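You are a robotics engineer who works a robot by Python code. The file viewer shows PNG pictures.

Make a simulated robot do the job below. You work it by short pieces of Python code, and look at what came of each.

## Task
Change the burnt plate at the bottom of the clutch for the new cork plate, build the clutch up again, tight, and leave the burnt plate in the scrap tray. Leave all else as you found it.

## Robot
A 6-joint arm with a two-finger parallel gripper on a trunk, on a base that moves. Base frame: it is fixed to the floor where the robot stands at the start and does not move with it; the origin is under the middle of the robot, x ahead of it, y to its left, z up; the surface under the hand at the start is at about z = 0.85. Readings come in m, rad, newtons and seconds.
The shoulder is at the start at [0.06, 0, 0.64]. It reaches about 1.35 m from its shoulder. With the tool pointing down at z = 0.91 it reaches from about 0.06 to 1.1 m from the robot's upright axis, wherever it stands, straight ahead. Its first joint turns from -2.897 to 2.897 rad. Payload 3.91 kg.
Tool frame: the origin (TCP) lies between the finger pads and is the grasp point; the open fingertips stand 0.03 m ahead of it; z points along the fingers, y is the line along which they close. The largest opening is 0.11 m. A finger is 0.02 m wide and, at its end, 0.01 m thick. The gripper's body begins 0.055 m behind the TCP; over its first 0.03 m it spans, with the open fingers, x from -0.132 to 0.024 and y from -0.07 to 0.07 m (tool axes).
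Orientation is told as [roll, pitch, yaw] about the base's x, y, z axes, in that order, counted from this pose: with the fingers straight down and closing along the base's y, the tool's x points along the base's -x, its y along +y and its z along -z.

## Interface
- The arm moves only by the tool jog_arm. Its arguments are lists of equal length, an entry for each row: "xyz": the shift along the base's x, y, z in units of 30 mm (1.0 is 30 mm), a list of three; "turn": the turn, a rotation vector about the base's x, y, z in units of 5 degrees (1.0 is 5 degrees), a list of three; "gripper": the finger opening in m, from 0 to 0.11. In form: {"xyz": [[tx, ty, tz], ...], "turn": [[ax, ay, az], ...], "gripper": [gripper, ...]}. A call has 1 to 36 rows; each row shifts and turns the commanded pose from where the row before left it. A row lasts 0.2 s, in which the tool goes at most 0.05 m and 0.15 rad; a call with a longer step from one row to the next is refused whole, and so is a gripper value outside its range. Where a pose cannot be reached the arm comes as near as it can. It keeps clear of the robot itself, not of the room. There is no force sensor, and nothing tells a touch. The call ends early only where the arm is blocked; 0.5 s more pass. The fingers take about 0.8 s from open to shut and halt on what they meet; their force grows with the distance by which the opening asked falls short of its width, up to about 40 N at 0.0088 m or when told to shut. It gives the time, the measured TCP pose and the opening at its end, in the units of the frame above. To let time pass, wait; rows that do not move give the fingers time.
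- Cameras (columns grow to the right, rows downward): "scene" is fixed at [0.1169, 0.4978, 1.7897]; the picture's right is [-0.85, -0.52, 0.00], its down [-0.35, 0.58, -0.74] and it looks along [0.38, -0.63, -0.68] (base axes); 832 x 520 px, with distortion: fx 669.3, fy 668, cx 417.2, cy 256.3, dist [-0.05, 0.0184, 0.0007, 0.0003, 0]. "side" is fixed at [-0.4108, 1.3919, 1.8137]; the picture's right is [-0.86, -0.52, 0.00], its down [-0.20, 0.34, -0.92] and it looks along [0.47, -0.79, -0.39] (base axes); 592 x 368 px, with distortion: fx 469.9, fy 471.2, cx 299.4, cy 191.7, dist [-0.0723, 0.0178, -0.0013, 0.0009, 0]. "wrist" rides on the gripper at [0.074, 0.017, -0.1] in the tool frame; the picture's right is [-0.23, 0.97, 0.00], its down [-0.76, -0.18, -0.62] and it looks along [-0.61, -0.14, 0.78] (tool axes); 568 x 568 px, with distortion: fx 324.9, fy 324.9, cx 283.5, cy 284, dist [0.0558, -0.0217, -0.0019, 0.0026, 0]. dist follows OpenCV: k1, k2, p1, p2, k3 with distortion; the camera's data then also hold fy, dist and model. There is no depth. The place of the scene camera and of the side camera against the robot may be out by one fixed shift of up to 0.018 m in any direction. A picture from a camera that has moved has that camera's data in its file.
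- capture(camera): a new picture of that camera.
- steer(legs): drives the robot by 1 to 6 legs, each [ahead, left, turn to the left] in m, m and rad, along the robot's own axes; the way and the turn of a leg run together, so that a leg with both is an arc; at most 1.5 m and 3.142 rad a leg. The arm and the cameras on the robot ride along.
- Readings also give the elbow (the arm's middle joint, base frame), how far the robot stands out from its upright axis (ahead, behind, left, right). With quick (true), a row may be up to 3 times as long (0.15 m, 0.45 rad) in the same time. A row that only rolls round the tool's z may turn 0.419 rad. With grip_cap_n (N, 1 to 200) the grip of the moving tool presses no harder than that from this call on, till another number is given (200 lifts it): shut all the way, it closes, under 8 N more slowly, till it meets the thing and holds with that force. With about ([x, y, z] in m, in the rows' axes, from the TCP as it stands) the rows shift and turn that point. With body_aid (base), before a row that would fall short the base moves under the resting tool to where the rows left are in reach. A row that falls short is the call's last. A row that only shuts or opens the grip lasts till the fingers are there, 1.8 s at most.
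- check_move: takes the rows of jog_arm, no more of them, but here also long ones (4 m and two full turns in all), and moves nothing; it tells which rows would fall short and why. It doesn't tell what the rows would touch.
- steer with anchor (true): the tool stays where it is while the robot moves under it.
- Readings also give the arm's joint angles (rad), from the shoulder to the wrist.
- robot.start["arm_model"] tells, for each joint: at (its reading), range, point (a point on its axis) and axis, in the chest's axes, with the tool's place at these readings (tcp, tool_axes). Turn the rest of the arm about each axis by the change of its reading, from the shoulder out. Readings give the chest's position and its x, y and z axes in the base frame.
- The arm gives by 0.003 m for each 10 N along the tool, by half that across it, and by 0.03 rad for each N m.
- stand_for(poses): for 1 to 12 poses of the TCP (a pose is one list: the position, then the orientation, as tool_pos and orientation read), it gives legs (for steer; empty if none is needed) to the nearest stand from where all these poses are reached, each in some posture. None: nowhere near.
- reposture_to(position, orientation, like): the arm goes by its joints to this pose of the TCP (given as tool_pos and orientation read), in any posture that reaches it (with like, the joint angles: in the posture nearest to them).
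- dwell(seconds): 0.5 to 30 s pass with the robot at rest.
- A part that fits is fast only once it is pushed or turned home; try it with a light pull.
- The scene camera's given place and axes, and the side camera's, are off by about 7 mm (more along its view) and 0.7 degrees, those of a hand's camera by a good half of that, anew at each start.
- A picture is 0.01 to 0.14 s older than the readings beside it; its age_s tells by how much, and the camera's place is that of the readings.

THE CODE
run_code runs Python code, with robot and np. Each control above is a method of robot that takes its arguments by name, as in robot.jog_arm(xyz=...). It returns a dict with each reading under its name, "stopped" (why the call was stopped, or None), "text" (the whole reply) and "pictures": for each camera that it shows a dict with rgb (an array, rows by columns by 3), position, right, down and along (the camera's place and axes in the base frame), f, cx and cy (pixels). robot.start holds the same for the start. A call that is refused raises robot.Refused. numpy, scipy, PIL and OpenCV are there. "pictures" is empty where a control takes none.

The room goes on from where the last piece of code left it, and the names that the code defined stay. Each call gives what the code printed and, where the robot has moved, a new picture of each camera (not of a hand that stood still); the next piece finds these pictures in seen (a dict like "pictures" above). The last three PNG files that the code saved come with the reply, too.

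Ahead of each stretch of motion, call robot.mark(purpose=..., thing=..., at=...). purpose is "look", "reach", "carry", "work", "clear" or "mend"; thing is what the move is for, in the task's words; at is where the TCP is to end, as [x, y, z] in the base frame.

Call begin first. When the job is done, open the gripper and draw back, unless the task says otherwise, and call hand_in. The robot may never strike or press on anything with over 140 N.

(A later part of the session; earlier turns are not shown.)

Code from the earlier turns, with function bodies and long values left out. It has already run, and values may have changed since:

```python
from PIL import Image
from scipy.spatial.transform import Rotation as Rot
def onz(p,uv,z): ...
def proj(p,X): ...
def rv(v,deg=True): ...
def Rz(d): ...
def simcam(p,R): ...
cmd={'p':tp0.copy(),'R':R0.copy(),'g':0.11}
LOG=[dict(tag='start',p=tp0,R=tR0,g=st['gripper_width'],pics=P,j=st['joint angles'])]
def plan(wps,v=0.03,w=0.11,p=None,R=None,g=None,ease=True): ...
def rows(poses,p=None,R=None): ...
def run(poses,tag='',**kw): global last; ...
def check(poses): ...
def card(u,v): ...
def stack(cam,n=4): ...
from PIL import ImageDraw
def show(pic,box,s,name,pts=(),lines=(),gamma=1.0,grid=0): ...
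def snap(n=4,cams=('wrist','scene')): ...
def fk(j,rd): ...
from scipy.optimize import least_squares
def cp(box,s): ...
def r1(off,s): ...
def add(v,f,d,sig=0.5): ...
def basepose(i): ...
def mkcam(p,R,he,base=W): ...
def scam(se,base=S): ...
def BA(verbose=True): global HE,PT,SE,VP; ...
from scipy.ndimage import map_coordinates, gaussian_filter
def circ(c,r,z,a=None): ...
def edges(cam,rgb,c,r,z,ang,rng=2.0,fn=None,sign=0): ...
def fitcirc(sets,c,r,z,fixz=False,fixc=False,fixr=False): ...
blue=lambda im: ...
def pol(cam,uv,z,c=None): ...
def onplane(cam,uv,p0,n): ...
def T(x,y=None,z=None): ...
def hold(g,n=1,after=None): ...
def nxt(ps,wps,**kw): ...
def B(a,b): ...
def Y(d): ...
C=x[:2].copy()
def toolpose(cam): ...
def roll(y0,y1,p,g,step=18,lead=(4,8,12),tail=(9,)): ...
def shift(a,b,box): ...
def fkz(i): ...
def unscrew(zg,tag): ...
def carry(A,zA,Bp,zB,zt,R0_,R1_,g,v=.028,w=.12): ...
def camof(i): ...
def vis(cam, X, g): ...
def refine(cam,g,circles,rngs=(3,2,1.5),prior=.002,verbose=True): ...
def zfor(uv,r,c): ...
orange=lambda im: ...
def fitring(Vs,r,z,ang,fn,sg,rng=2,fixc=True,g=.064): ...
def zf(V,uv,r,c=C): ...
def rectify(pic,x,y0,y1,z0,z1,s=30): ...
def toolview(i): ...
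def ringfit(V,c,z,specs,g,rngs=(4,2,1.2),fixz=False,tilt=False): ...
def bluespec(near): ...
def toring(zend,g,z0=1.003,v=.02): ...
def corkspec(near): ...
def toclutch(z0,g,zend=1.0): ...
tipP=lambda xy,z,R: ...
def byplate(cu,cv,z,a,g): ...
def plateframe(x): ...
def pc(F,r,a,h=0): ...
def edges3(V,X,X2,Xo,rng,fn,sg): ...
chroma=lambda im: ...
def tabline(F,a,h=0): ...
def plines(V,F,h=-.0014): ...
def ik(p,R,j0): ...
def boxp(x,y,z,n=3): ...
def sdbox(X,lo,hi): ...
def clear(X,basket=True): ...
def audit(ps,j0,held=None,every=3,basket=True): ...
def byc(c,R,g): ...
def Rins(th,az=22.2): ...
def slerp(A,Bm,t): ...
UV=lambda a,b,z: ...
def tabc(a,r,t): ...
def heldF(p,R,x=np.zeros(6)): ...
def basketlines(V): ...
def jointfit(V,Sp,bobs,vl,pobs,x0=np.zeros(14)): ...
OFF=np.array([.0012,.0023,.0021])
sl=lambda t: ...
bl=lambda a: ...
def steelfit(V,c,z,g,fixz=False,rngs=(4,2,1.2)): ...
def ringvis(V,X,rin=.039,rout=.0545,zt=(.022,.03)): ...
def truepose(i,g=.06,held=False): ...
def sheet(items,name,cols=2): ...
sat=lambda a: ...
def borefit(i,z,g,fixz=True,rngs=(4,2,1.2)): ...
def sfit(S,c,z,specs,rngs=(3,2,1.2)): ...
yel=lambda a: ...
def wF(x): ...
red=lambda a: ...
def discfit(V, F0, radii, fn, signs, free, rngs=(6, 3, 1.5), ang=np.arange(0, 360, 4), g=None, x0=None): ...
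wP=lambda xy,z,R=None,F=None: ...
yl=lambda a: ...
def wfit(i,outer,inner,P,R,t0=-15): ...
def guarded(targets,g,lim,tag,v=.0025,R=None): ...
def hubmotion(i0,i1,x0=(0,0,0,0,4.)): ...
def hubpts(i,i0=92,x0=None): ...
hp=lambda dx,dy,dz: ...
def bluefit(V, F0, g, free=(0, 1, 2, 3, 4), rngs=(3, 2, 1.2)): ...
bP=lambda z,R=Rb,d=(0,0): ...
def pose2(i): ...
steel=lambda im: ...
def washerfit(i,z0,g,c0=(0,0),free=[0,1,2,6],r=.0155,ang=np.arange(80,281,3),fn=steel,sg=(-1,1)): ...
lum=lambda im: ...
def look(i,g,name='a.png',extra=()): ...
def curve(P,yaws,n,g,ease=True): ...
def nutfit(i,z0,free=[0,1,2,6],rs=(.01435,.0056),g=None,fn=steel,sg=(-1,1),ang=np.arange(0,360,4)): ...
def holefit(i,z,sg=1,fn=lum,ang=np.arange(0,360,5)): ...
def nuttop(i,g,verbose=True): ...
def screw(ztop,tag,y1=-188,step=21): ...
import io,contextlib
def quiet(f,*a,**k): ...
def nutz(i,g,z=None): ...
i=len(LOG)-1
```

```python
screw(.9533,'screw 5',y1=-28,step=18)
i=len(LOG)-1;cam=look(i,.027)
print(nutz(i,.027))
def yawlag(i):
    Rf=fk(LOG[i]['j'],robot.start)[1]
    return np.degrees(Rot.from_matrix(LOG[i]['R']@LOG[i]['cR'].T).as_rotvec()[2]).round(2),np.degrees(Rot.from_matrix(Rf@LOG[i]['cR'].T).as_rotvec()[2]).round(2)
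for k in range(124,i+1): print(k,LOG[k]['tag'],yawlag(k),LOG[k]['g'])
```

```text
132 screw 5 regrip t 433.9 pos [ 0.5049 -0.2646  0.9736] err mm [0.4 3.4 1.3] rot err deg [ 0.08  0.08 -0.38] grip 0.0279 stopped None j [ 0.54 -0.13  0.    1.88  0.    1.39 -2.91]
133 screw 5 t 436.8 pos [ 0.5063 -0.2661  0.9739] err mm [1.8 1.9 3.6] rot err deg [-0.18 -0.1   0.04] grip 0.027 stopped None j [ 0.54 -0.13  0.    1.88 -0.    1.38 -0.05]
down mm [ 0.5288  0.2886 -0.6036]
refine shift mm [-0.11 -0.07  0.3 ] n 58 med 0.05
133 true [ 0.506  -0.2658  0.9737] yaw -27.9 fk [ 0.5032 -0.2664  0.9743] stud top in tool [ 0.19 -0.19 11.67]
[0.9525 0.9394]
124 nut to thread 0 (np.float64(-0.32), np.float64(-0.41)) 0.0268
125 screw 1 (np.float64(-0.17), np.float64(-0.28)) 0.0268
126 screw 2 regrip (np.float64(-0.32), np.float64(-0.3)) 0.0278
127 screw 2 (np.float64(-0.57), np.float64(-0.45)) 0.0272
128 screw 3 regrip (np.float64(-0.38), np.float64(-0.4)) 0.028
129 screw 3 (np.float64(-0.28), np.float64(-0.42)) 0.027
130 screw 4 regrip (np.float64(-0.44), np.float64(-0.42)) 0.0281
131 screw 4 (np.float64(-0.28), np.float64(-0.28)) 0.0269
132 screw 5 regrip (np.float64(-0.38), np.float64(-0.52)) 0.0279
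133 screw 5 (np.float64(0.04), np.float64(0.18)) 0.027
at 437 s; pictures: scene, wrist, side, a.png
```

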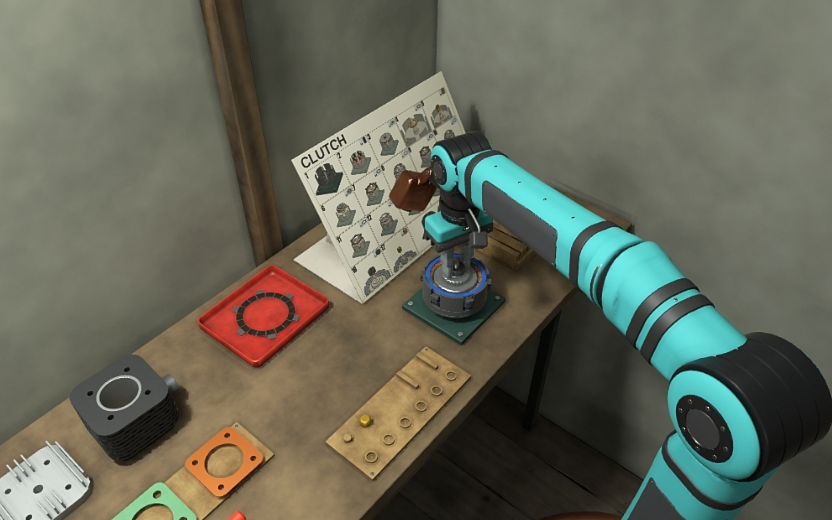

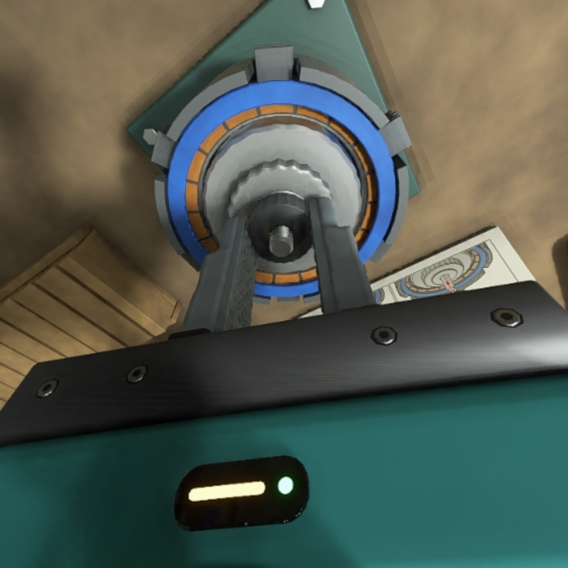

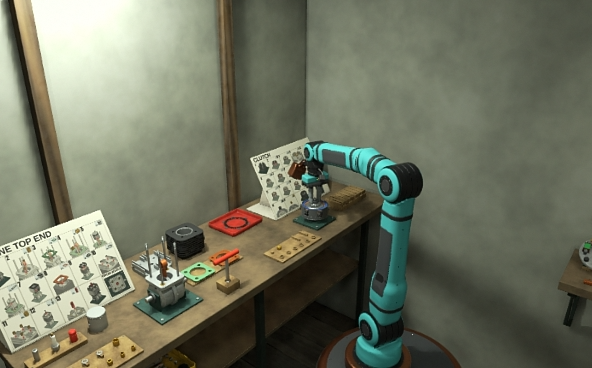

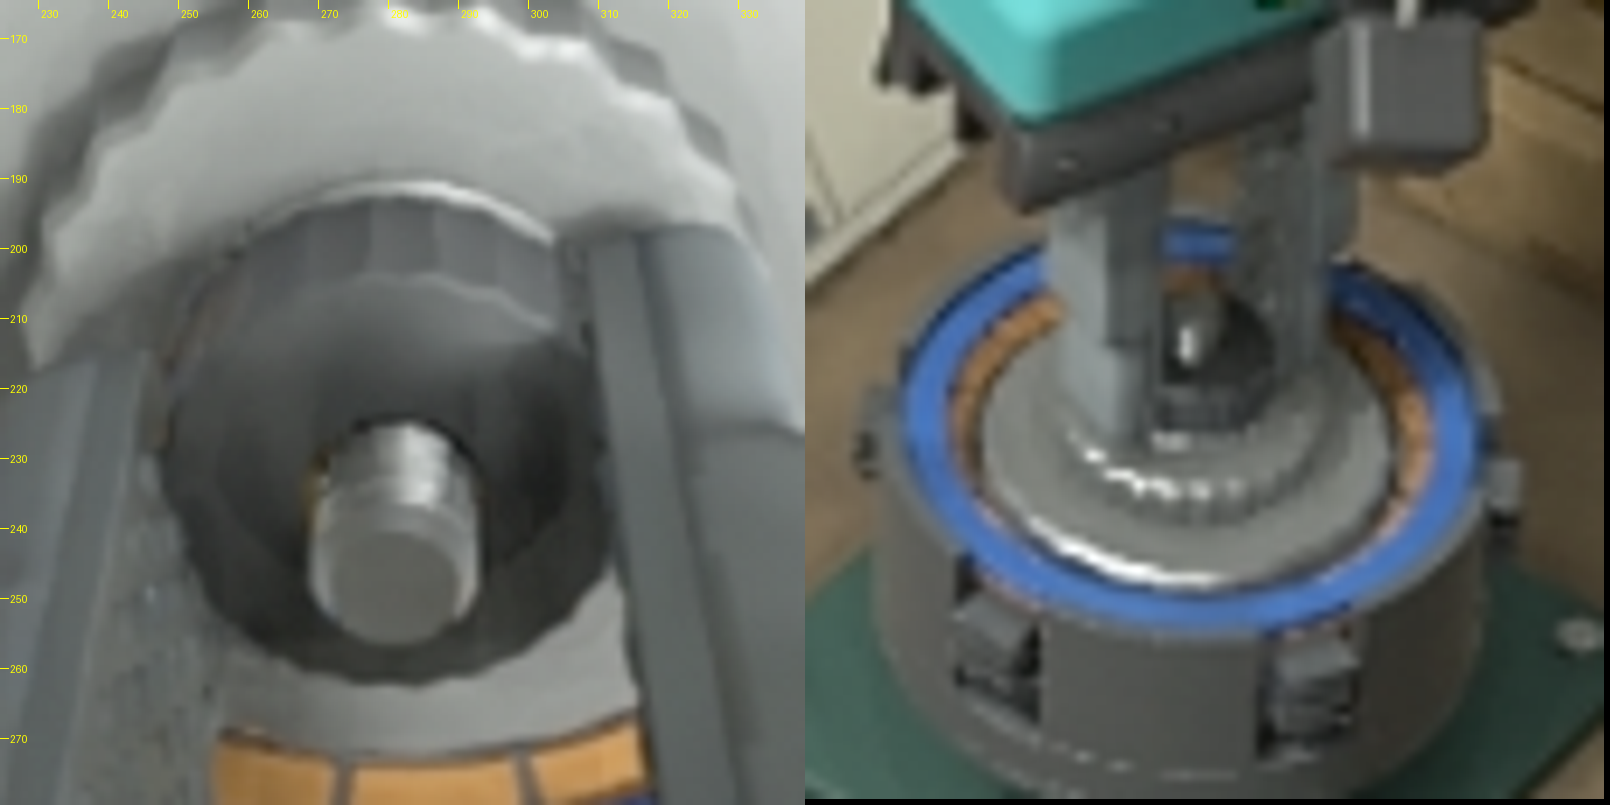

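```python
q=cmd['p'].copy()
run([(q,Y(a),0) for a in (-33,-40,-47,-54,-59)],'tighten 1');snap(3)
i=len(LOG)-1;cam=look(i,.027)
print(nutz(i,.027),yawlag(i),LOG[i]['g'])
```

```text
134 tighten 1 t 438.3 pos [ 0.506  -0.2663  0.9738] err mm [1.5 1.7 3.5] rot err deg [-0.26 -0.02  0.04] grip 0.027 stopped None j [ 0.54 -0.13  0.    1.88 -0.    1.38  0.49]
refine shift mm [0.09 0.04 0.57] n 71 med 0.09
134 true [ 0.5061 -0.266   0.9737] yaw -58.9 fk [ 0.5032 -0.2664  0.9743] stud top in tool [ 0.26 -0.22 11.66]
[0.9527 0.9394] (np.float64(0.04), np.float64(0.12)) 0.027
at 438 s; pictures: scene, wrist, side, a.png
```

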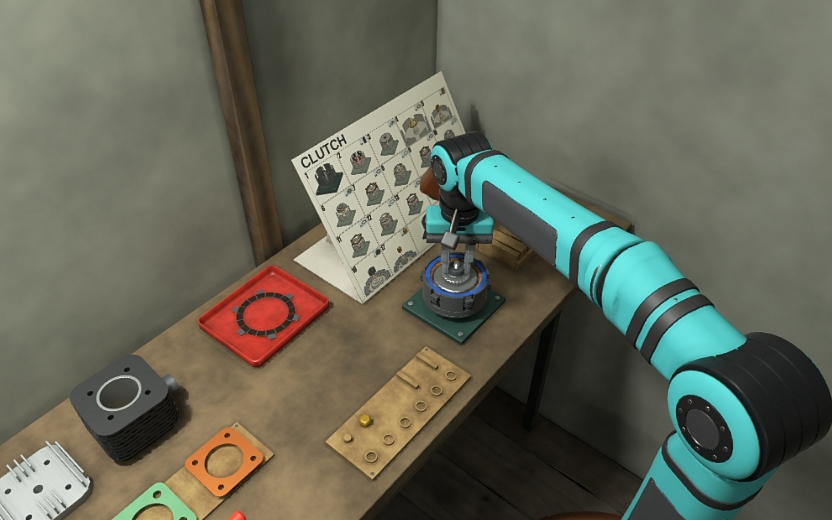

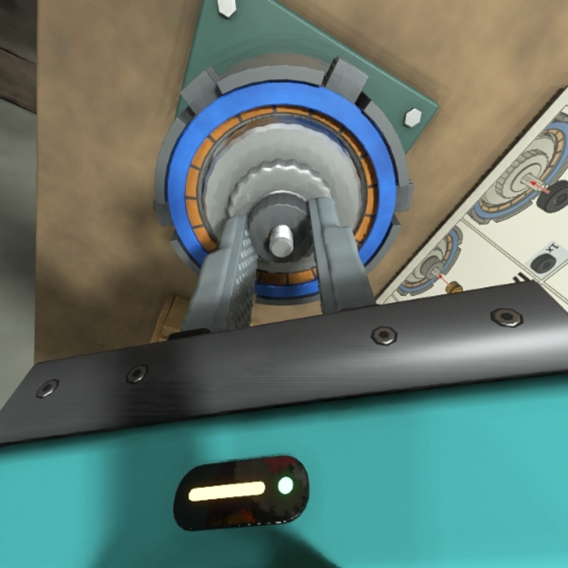

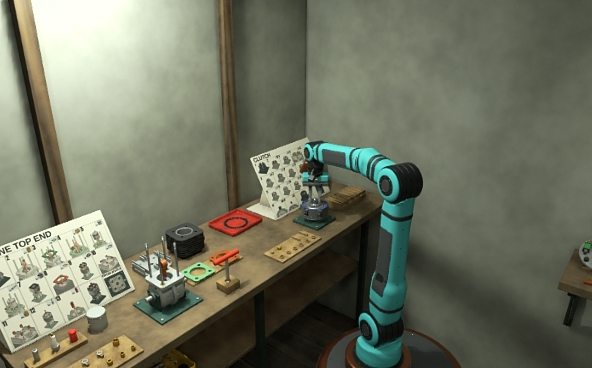

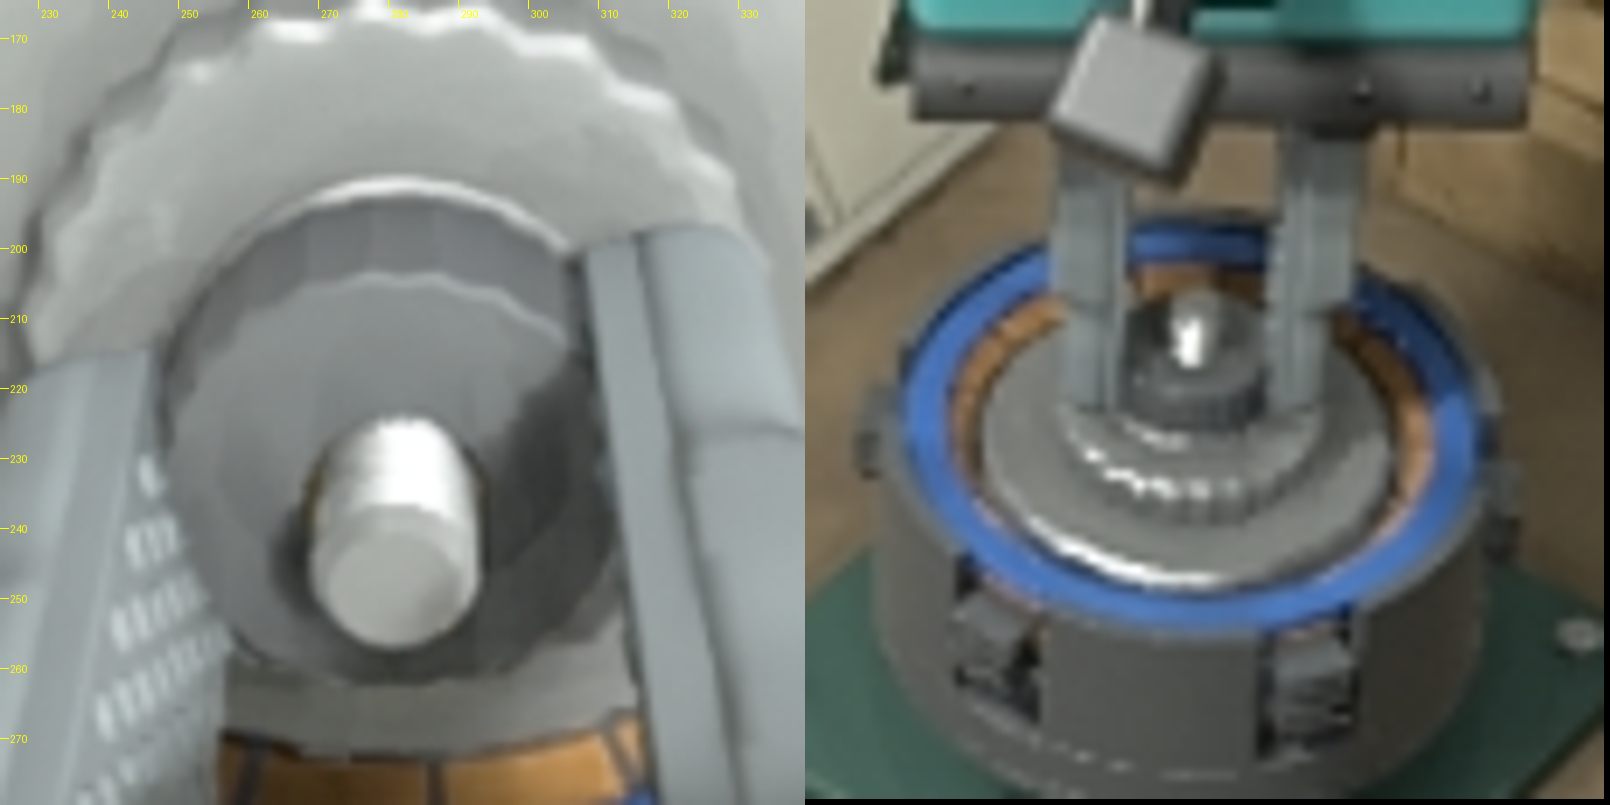

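```python
def knurl(i,g):
    cam=quiet(truepose,i,g);p,R=toolpose(cam);az0=np.degrees(np.arctan2(R[1,0],R[0,0]))
    zt=nutz(i,g)[0];ang=np.arange(-45,40,.25)
    img=gaussian_filter(cam['rgb'].astype(float).mean(2),.5)
    pr=np.mean([map_coordinates(img,proj(cam,circ(C,.0143,zt-d,az0+ang))[:,::-1].T,order=3) for d in np.arange(.003,.0085,.0005)],0)
    pr=pr-gaussian_filter(pr,30)
    return ang,pr/pr.std(),az0
im=Image.new('RGB',(1400,900),'white');d=ImageDraw.Draw(im)
for n,(k,g) in enumerate(((8,.0289),(125,.0268),(127,.027),(129,.027),(131,.027),(133,.027),(134,.027))):
    ang,pr,az0=knurl(k,g);gr=np.abs(np.gradient(pr))
    d.line([(700+a*15,70+n*120-20*v_) for a,v_ in zip(ang,pr)],fill='black');d.text((5,60+n*120),str(k),fill='red')
    pk=[ang[j] for j in range(8,len(ang)-8) if gr[j]==gr[j-8:j+9].max() and gr[j]>.45*gr.max()]
    print(k,round(az0,1),pk)
for a in range(-45,41,5): d.line([(700+a*15,0),(700+a*15,900)],fill=(200,200,255));d.text((700+a*15,0),str(a),fill='blue')
im.save('a.png')
```

```text
8 -8.1 [np.float64(1.0), np.float64(17.25), np.float64(34.0)]
125 -8.2 [np.float64(-7.25), np.float64(8.5), np.float64(25.75)]
127 -8.6 [np.float64(-7.0), np.float64(9.0), np.float64(25.25)]
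129 -8.4 [np.float64(-6.75), np.float64(9.25), np.float64(25.75)]
131 -8.3 [np.float64(-7.0), np.float64(9.25), np.float64(25.25)]
133 152.1 [np.float64(-38.75), np.float64(-23.25), np.float64(-7.0)]
134 121.1 [np.float64(-23.25), np.float64(-7.25), np.float64(8.75)]
at 438 s; pictures: a.png
```

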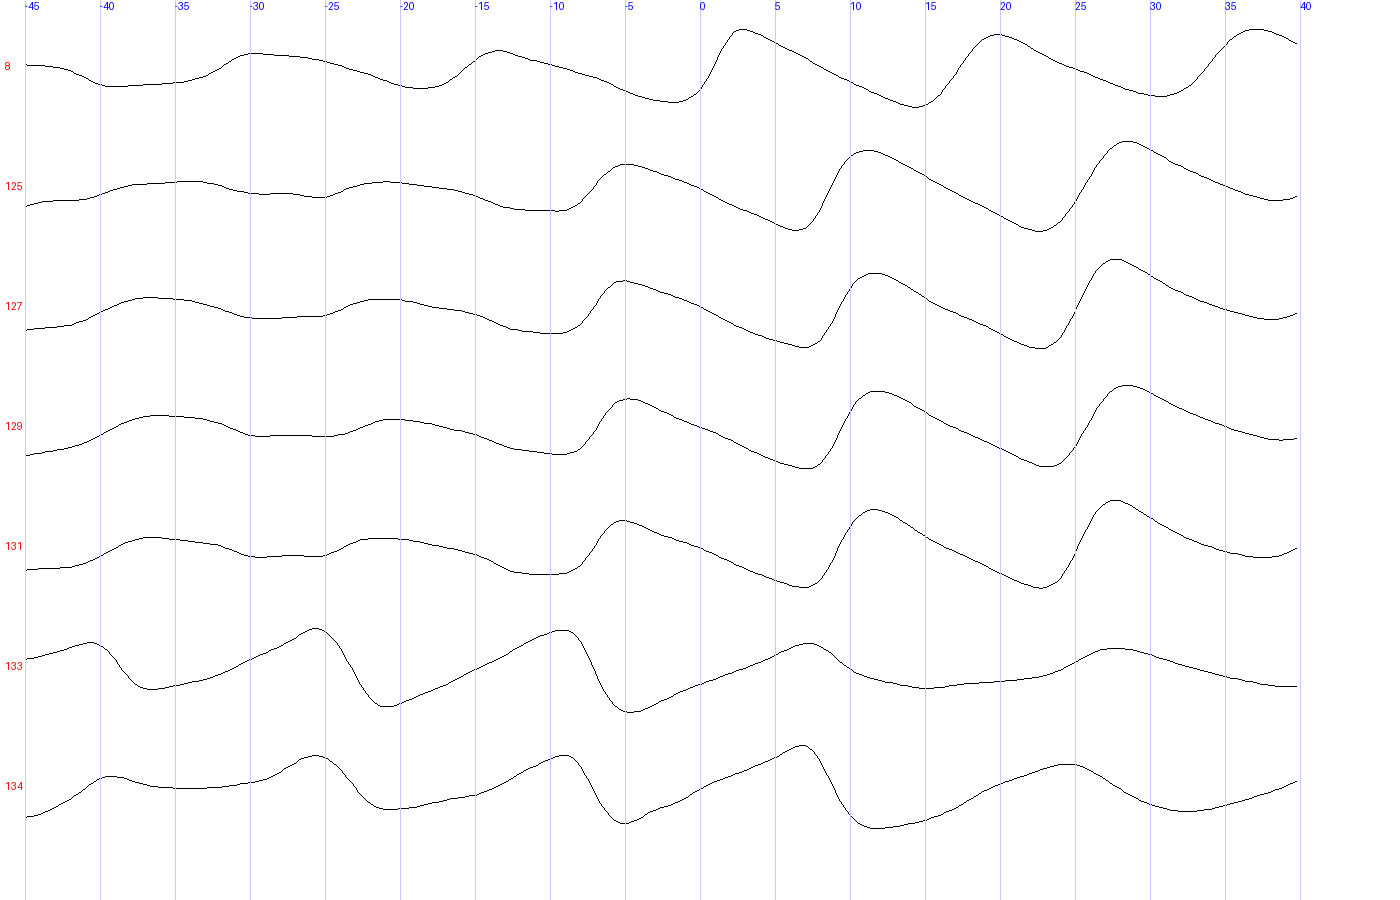

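```python
def phase(i,g):
    ang,pr,az0=knurl(i,g);gr=np.abs(np.gradient(pr))
    return [float(ang[j]) for j in range(8,len(ang)-8) if gr[j]==gr[j-8:j+9].max() and gr[j]>.45*gr.max()]
run([(q,Y(a),0) for a in (-64,-72,-80,-88,-95,-100)],'tighten 2');snap(3)
i=len(LOG)-1;cam=look(i,.027)
print(nutz(i,.027),yawlag(i),LOG[i]['g'],phase(i,.027))
```

```text
135 tighten 2 t 439.9 pos [ 0.5051 -0.267   0.9724] err mm [0.6 1.  2.1] rot err deg [-0.35  0.    0.48] grip 0.027 stopped None j [ 0.54 -0.13  0.    1.88 -0.    1.38  1.2 ]
refine shift mm [0.71 0.29 0.9 ] n 62 med 0.06
135 true [ 0.506  -0.2658  0.9735] yaw -99.6 fk [ 0.5032 -0.2666  0.9743] stud top in tool [-0.02 -0.3  11.5 ]
[0.9526 0.9386] (np.float64(0.48), np.float64(0.4)) 0.027 [-39.0, -35.0, -23.0]
at 440 s; pictures: scene, wrist, side, a.png
```

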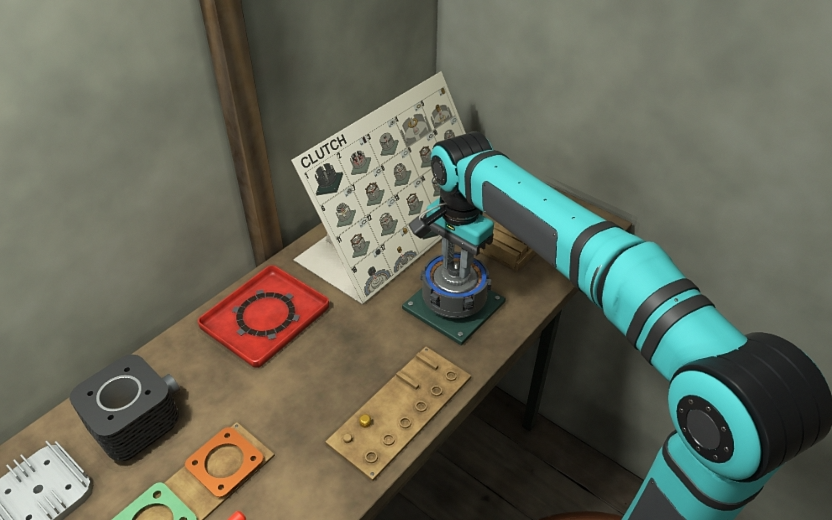

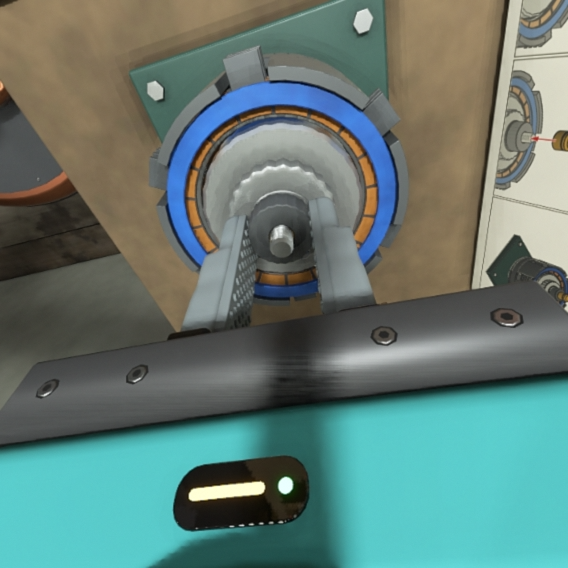

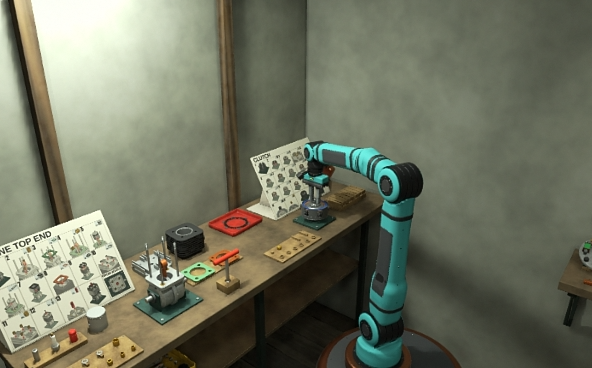

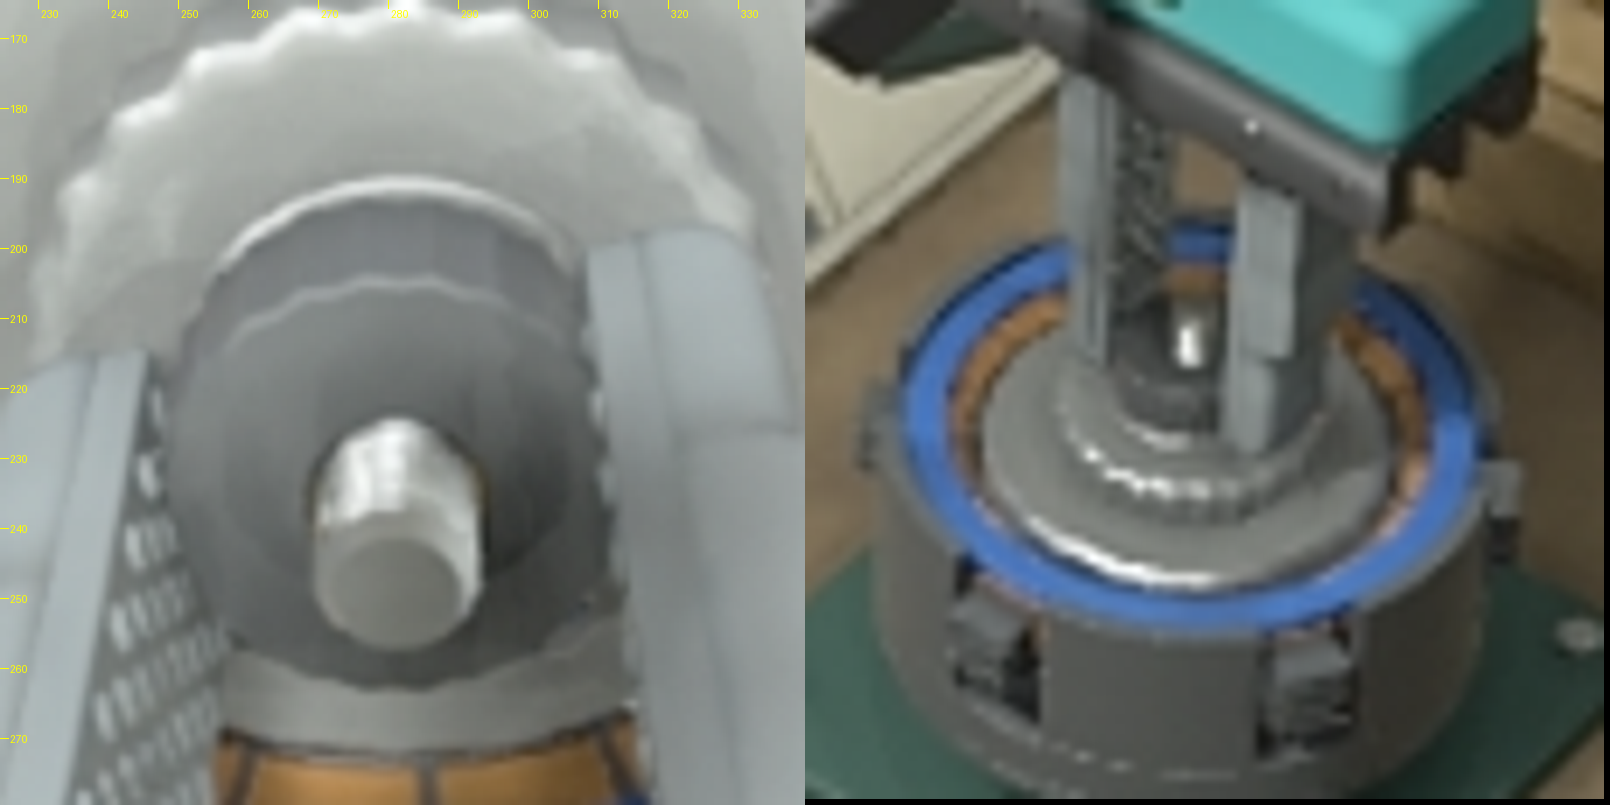

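```python
run([(q,Y(a),0) for a in (-104,-110,-116,-121,-124.5)],'tighten 3');snap(3)
i=len(LOG)-1;cam=look(i,.027)
print(nutz(i,.027),yawlag(i),LOG[i]['g'],phase(i,.027))
```

```text
136 tighten 3 t 441.4 pos [ 0.5051 -0.2667  0.9723] err mm [0.6 1.3 2. ] rot err deg [-0.27  0.11  0.86] grip 0.027 stopped None j [ 0.54 -0.13  0.    1.88 -0.    1.38  1.62]
refine shift mm [0.53 0.45 0.85] n 69 med 0.07
136 true [ 0.5061 -0.2658  0.9734] yaw -123.7 fk [ 0.5035 -0.266   0.9743] stud top in tool [-0.23 -0.24 11.42]
[0.9535 0.9383] (np.float64(0.86), np.float64(0.85)) 0.027 [-38.0, -34.0, -21.0, -17.25, -5.5, -1.5, 10.25, 14.5, 26.75]
at 441 s; pictures: scene, wrist, side, a.png
```

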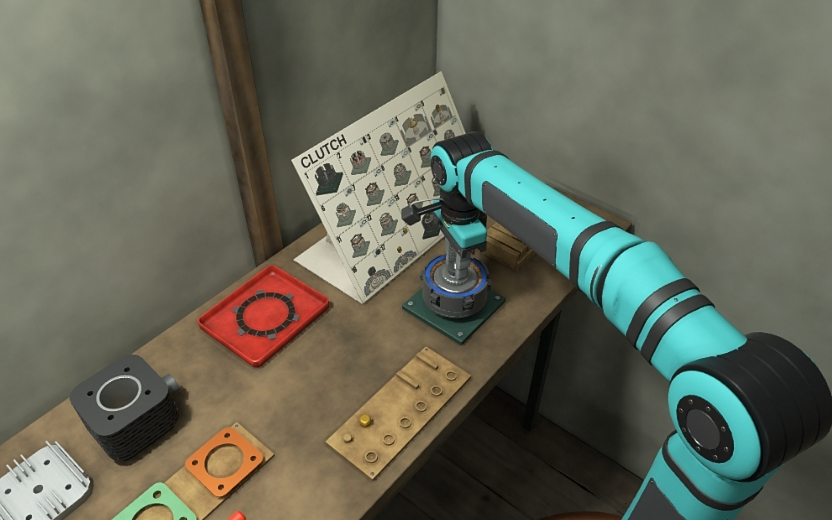

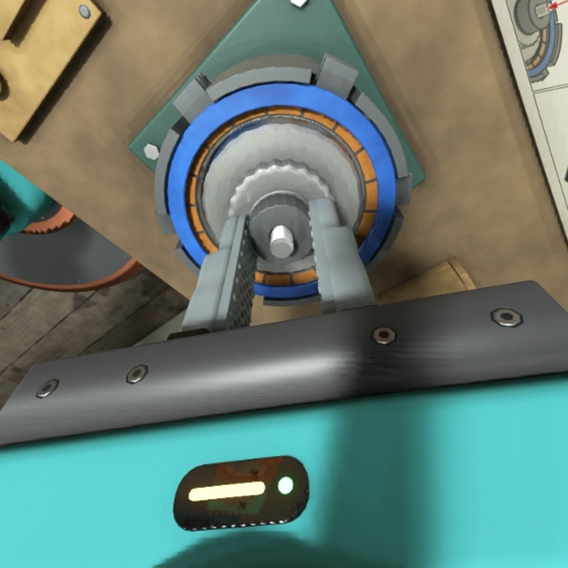

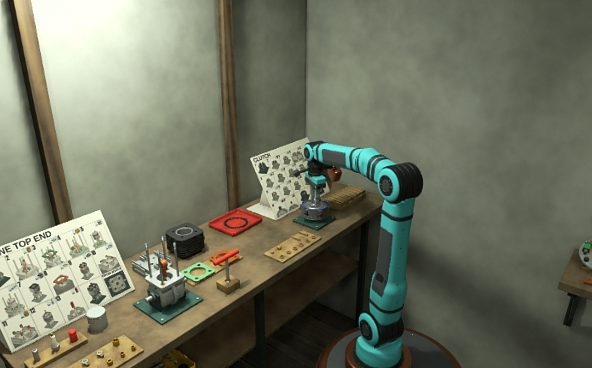

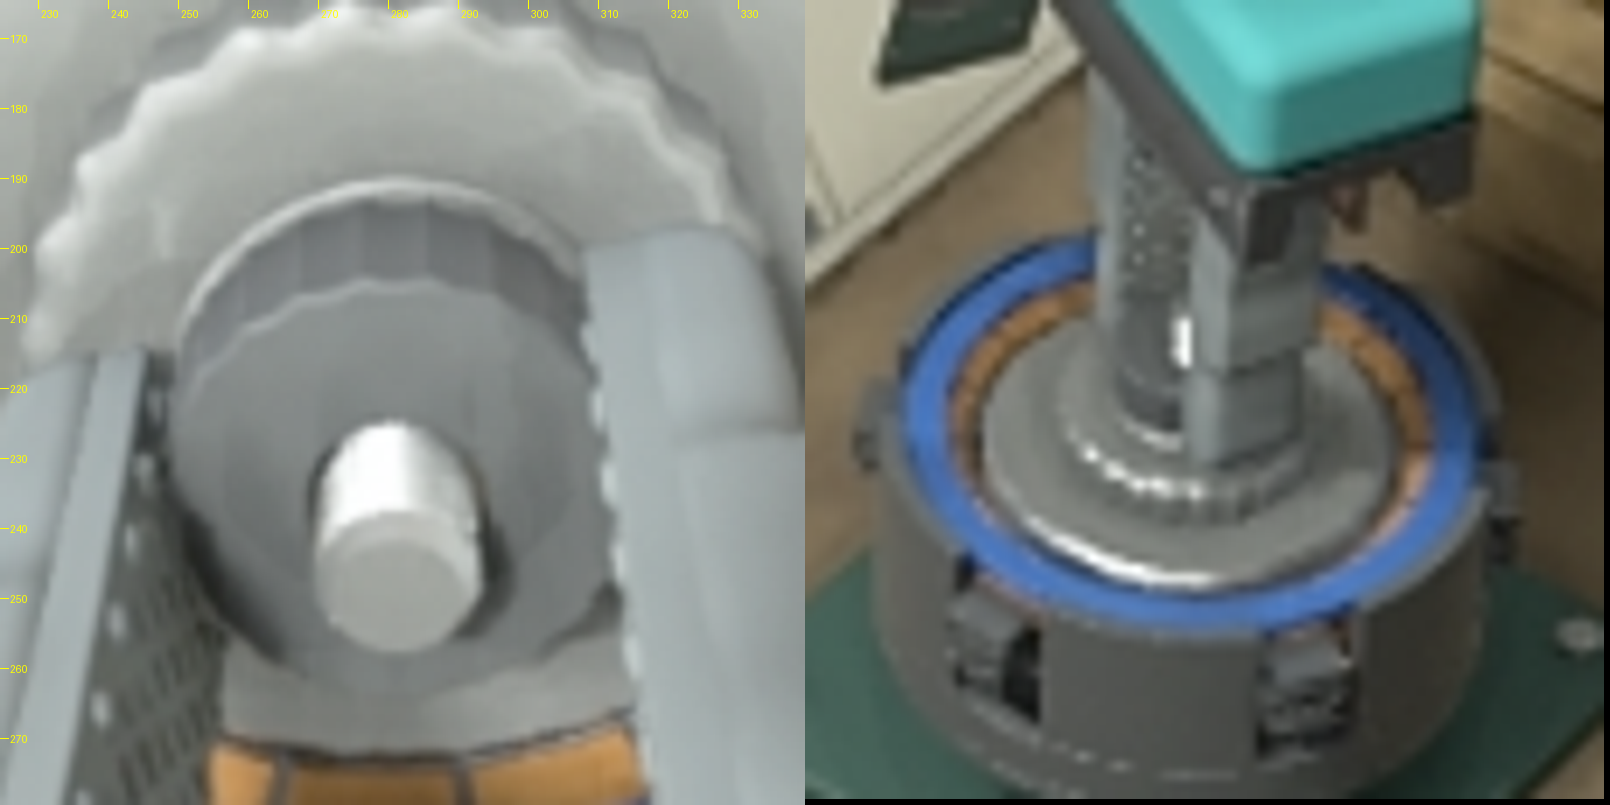

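```python
run([(q,Y(a),0) for a in (-128.5,-134.5,-140.5,-145.5,-149)],'tighten 4');snap(3)
i=len(LOG)-1;cam=look(i,.027)
print(nutz(i,.027),yawlag(i),LOG[i]['g'],phase(i,.027))
```

```text
137 tighten 4 t 442.8 pos [ 0.505  -0.2668  0.972 ] err mm [0.5 1.2 1.7] rot err deg [-0.11  0.07  0.32] grip 0.0286 stopped None j [ 0.54 -0.13  0.    1.88 -0.    1.38  2.06]
refine shift mm [ 0.53 -0.17  0.51] n 59 med 0.05
137 true [ 0.506 -0.266  0.973] yaw -148.7 fk [ 0.503  -0.2662  0.9743] stud top in tool [-0.12 -0.22 11.04]
[0.9524 0.9388] (np.float64(0.32), np.float64(0.28)) 0.0286 [-41.0, -24.75, -9.0, 7.25, 22.75]
at 443 s; pictures: scene, wrist, side, a.png
```

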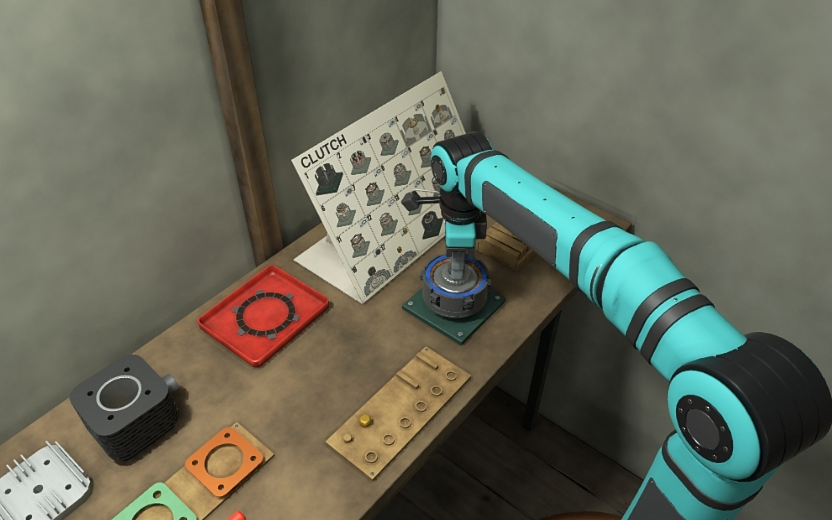

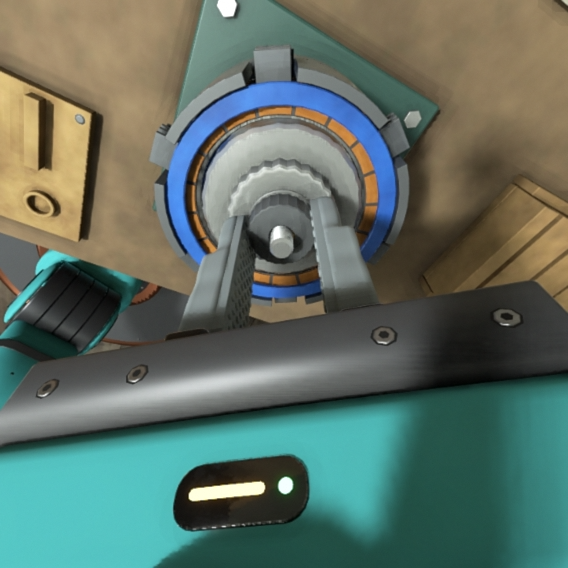

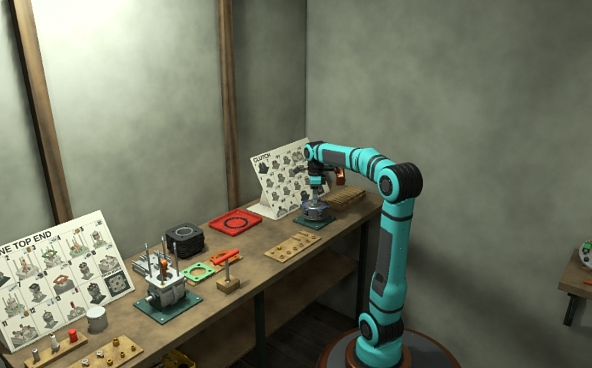

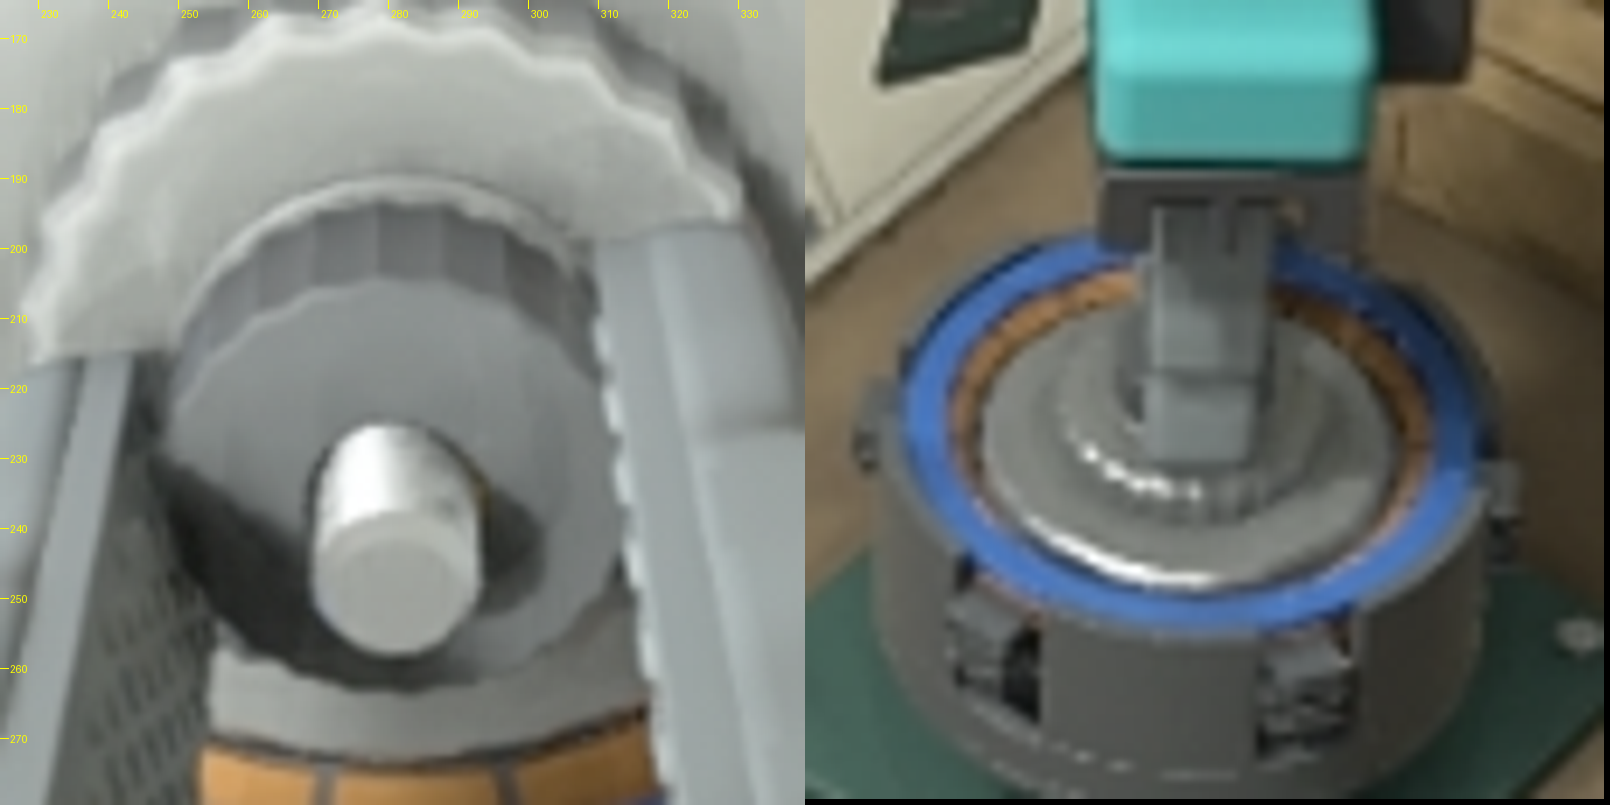

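```python
ims=[]
for i in (2,3,4,5,6):
    V=toolview(i);im=show(V,(235,170,335,280) if i!=2 else (235,140,335,250),5.5,None,gamma=.8,grid=10);ImageDraw.Draw(im).text((30,30),str(i),fill=(255,0,0));ims.append(im)
ims.append(show(toolview(114),(400,210,500,320),5.5,None,grid=10))
sheet(ims,'a.png',3)
for i,g in ((2,.11),(3,.0171),(4,.0171)):
    cam=truepose(i,g);p,R=toolpose(cam);print(i,'true',p,'cp',LOG[i]['cp'],'fk',fkz(i),'axis in tool',np.round((np.r_[C,.9676]-p)@R*1e3,2))
```

```text
refine shift mm [-0.85 -0.02 -0.75] n 84 med 0.08
2 true [ 0.5043 -0.2656  1.0359] cp [ 0.505 -0.268  1.035] fk [ 0.5016 -0.2661  1.0361] axis in tool [-1.58 -0.01 68.34]
refine shift mm [-1.17  0.28  0.23] n 66 med 0.04
3 true [ 0.5063 -0.2658  0.9856] cp [ 0.5074 -0.2682  0.9835] fk [ 0.504  -0.2664  0.9864] axis in tool [ 0.45 -0.21 17.98]
refine shift mm [-1.27  0.21  0.09] n 67 med 0.05
4 true [ 0.5063 -0.2659  0.9933] cp [ 0.5074 -0.2682  0.9915] fk [ 0.5033 -0.2662  0.994 ] axis in tool [ 0.44 -0.08 25.74]
at 443 s; pictures: a.png
```

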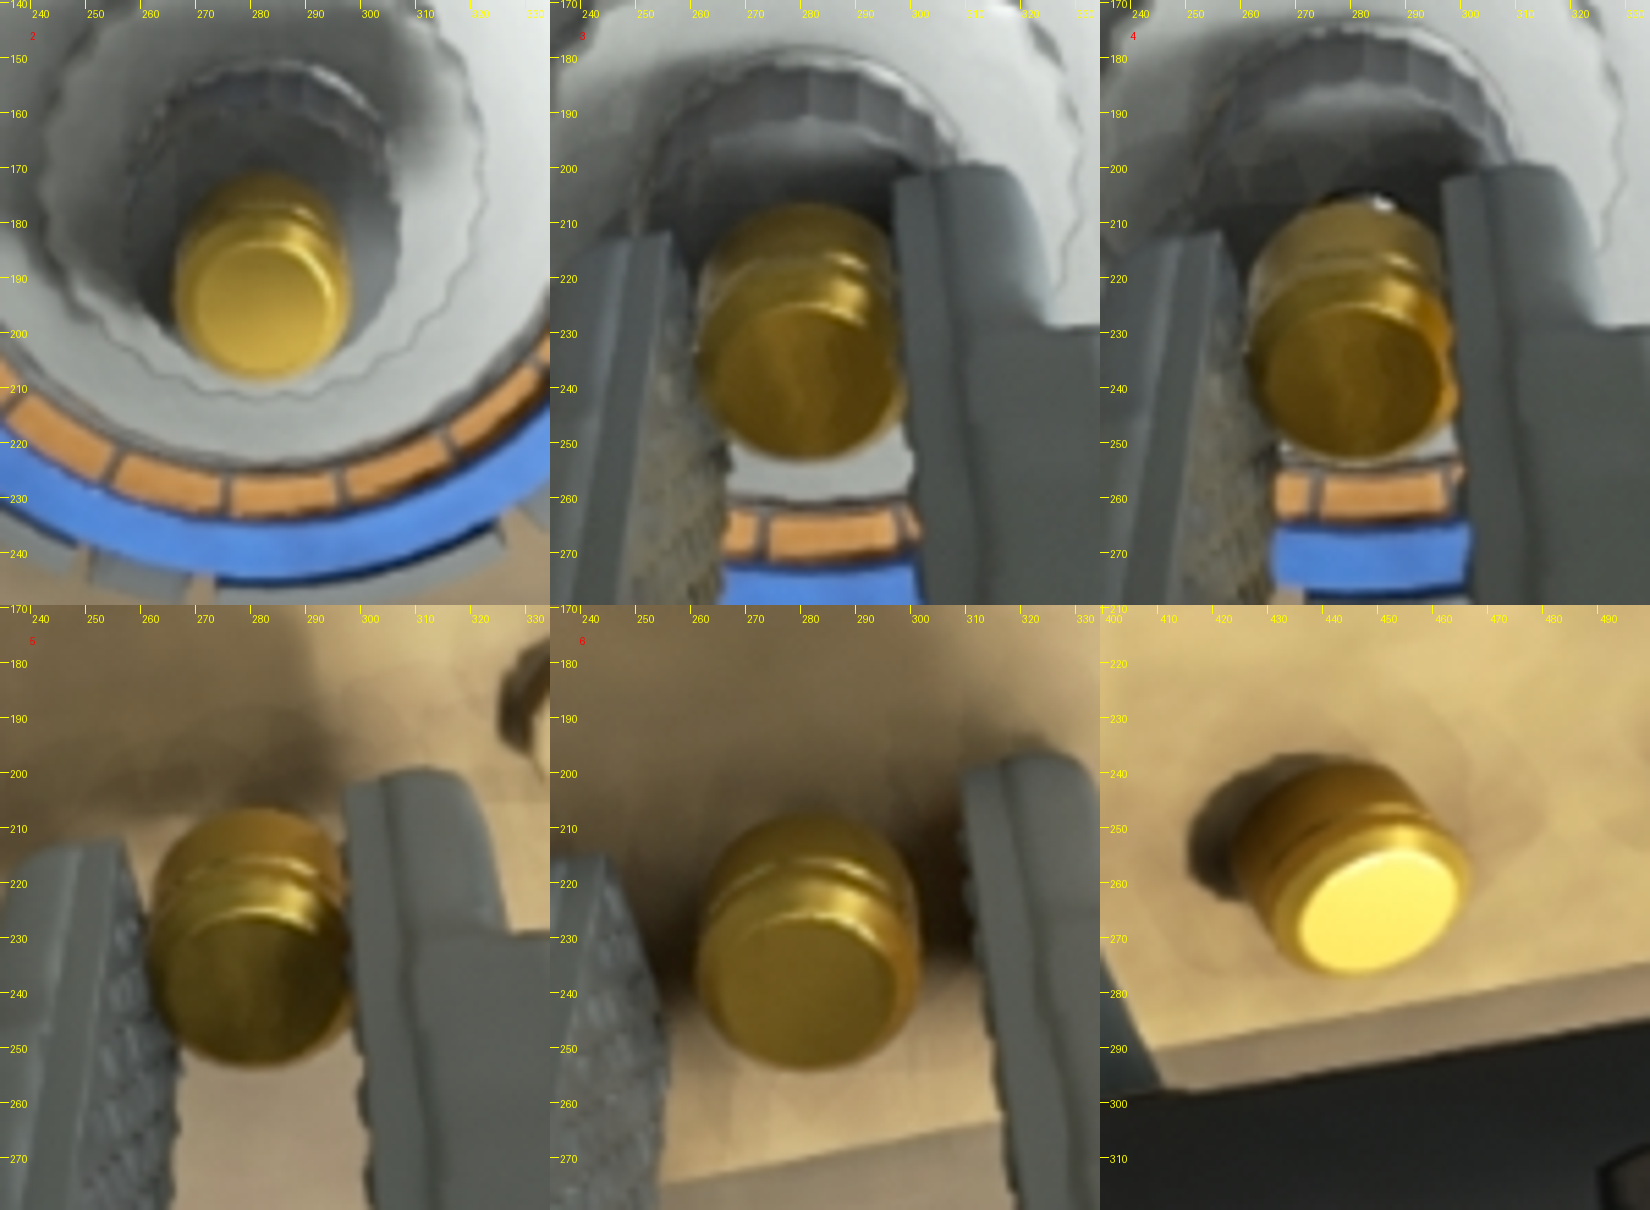

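```python
pcap=np.array([.4972,.0362,.8853]);p0=cmd['p'].copy()
rel=hold(.038,1)
up=plan([(p0+[0,0,.032],None,.038)],v=.015,p=p0,R=cmd['R'],g=.038)
mvn=curve([up[-1][0],[.503,-.235,1.012],[.50,-.13,.997],[.4975,-.005,.95],pcap+[0,0,.032]],(-149,-149),13,(.038,.031))
dn=plan([(pcap+[0,0,.008],None,.031)],v=.008,p=mvn[-1][0],R=mvn[-1][1],g=.031)
dn=nxt(dn,[(pcap,None,.031)],v=.004)
j=audit(up+mvn+dn,LOG[-1]['j'],every=4)
r=robot.check_move(**rows(up+mvn+dn));print(r['text'])
if 'every row is in reach' in r['text'] and abs(j[-1])<2.8:
    robot.mark(purpose='clear',thing='knurled nut',at=list(map(float,up[-1][0]+OFF)))
    run(rel+up[:-1],'release nut');snap(3)
    robot.mark(purpose='reach',thing='brass cap',at=list(map(float,pcap+OFF)))
    run(up[-1:]+mvn+dn,'around cap');snap(4)
    i=len(LOG)-1;print(fkz(i),fkz(6))
    ims=[show(toolview(k),(235,180,335,280),6,None,gamma=.7,grid=10) for k in (3,i)]
    cam=truepose(i-1,.038)
    ims.append(show(cam,(235,150,335,250),6,None,gamma=.8,lines=[proj(cam,circ(C,.0143,.9525))]))
    sheet(ims,'a.png',3)
```

```text
0 [ 0.504 -0.268  0.974] [ 0.54 -0.12  1.88  0.    1.39  2.06] 
4 [ 0.504 -0.268  1.002] [ 0.54 -0.13  1.83  0.    1.44  2.06] 
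8 [ 0.501 -0.175  1.006] [ 0.37 -0.2   1.89  0.    1.45  2.23] 
12 [ 0.499 -0.068  0.979] [ 0.15 -0.25  1.98  0.    1.41  2.45] 
16 [0.497 0.026 0.927] [-0.06 -0.25  2.08  0.    1.32  2.66] 
20 [0.497 0.036 0.902] [-0.08 -0.24  2.11  0.    1.27  2.69] 
24 [0.497 0.036 0.885] [-0.08 -0.23  2.14  0.    1.23  2.69] 
max joint step 0.06 {'body': (np.float64(0.047), 'board', 24), 'copper': (np.float64(0.047), 'board', 24), 'cam': (np.float64(0.072), 'board', 24), 'wrist': (np.float64(0.143), 'board', 24), 'fingers': (np.float64(-0.021), 'board', 20)}
every row is in reach
138 release nut t 444.5 pos [ 0.5052 -0.2661  1.001 ] err mm [0.7 1.9 2.7] rot err deg [-0.09  0.15 -0.66] grip 0.0374 stopped None j [ 0.54 -0.13  0.    1.84 -0.    1.44  2.08]
139 around cap t 449.0 pos [0.4973 0.0404 0.8881] err mm [0.1 4.2 2.8] rot err deg [-0.24  0.19 -0.66] grip 0.0311 stopped None j [-0.09 -0.24  0.    2.14 -0.    1.24  2.71]
[0.4959 0.0387 0.8891] [0.4948 0.0373 0.889 ]
refine shift mm [ 0.21 -0.23 -0.39] n 66 med 0.07
at 449 s; pictures: scene, wrist, side, a.png
```

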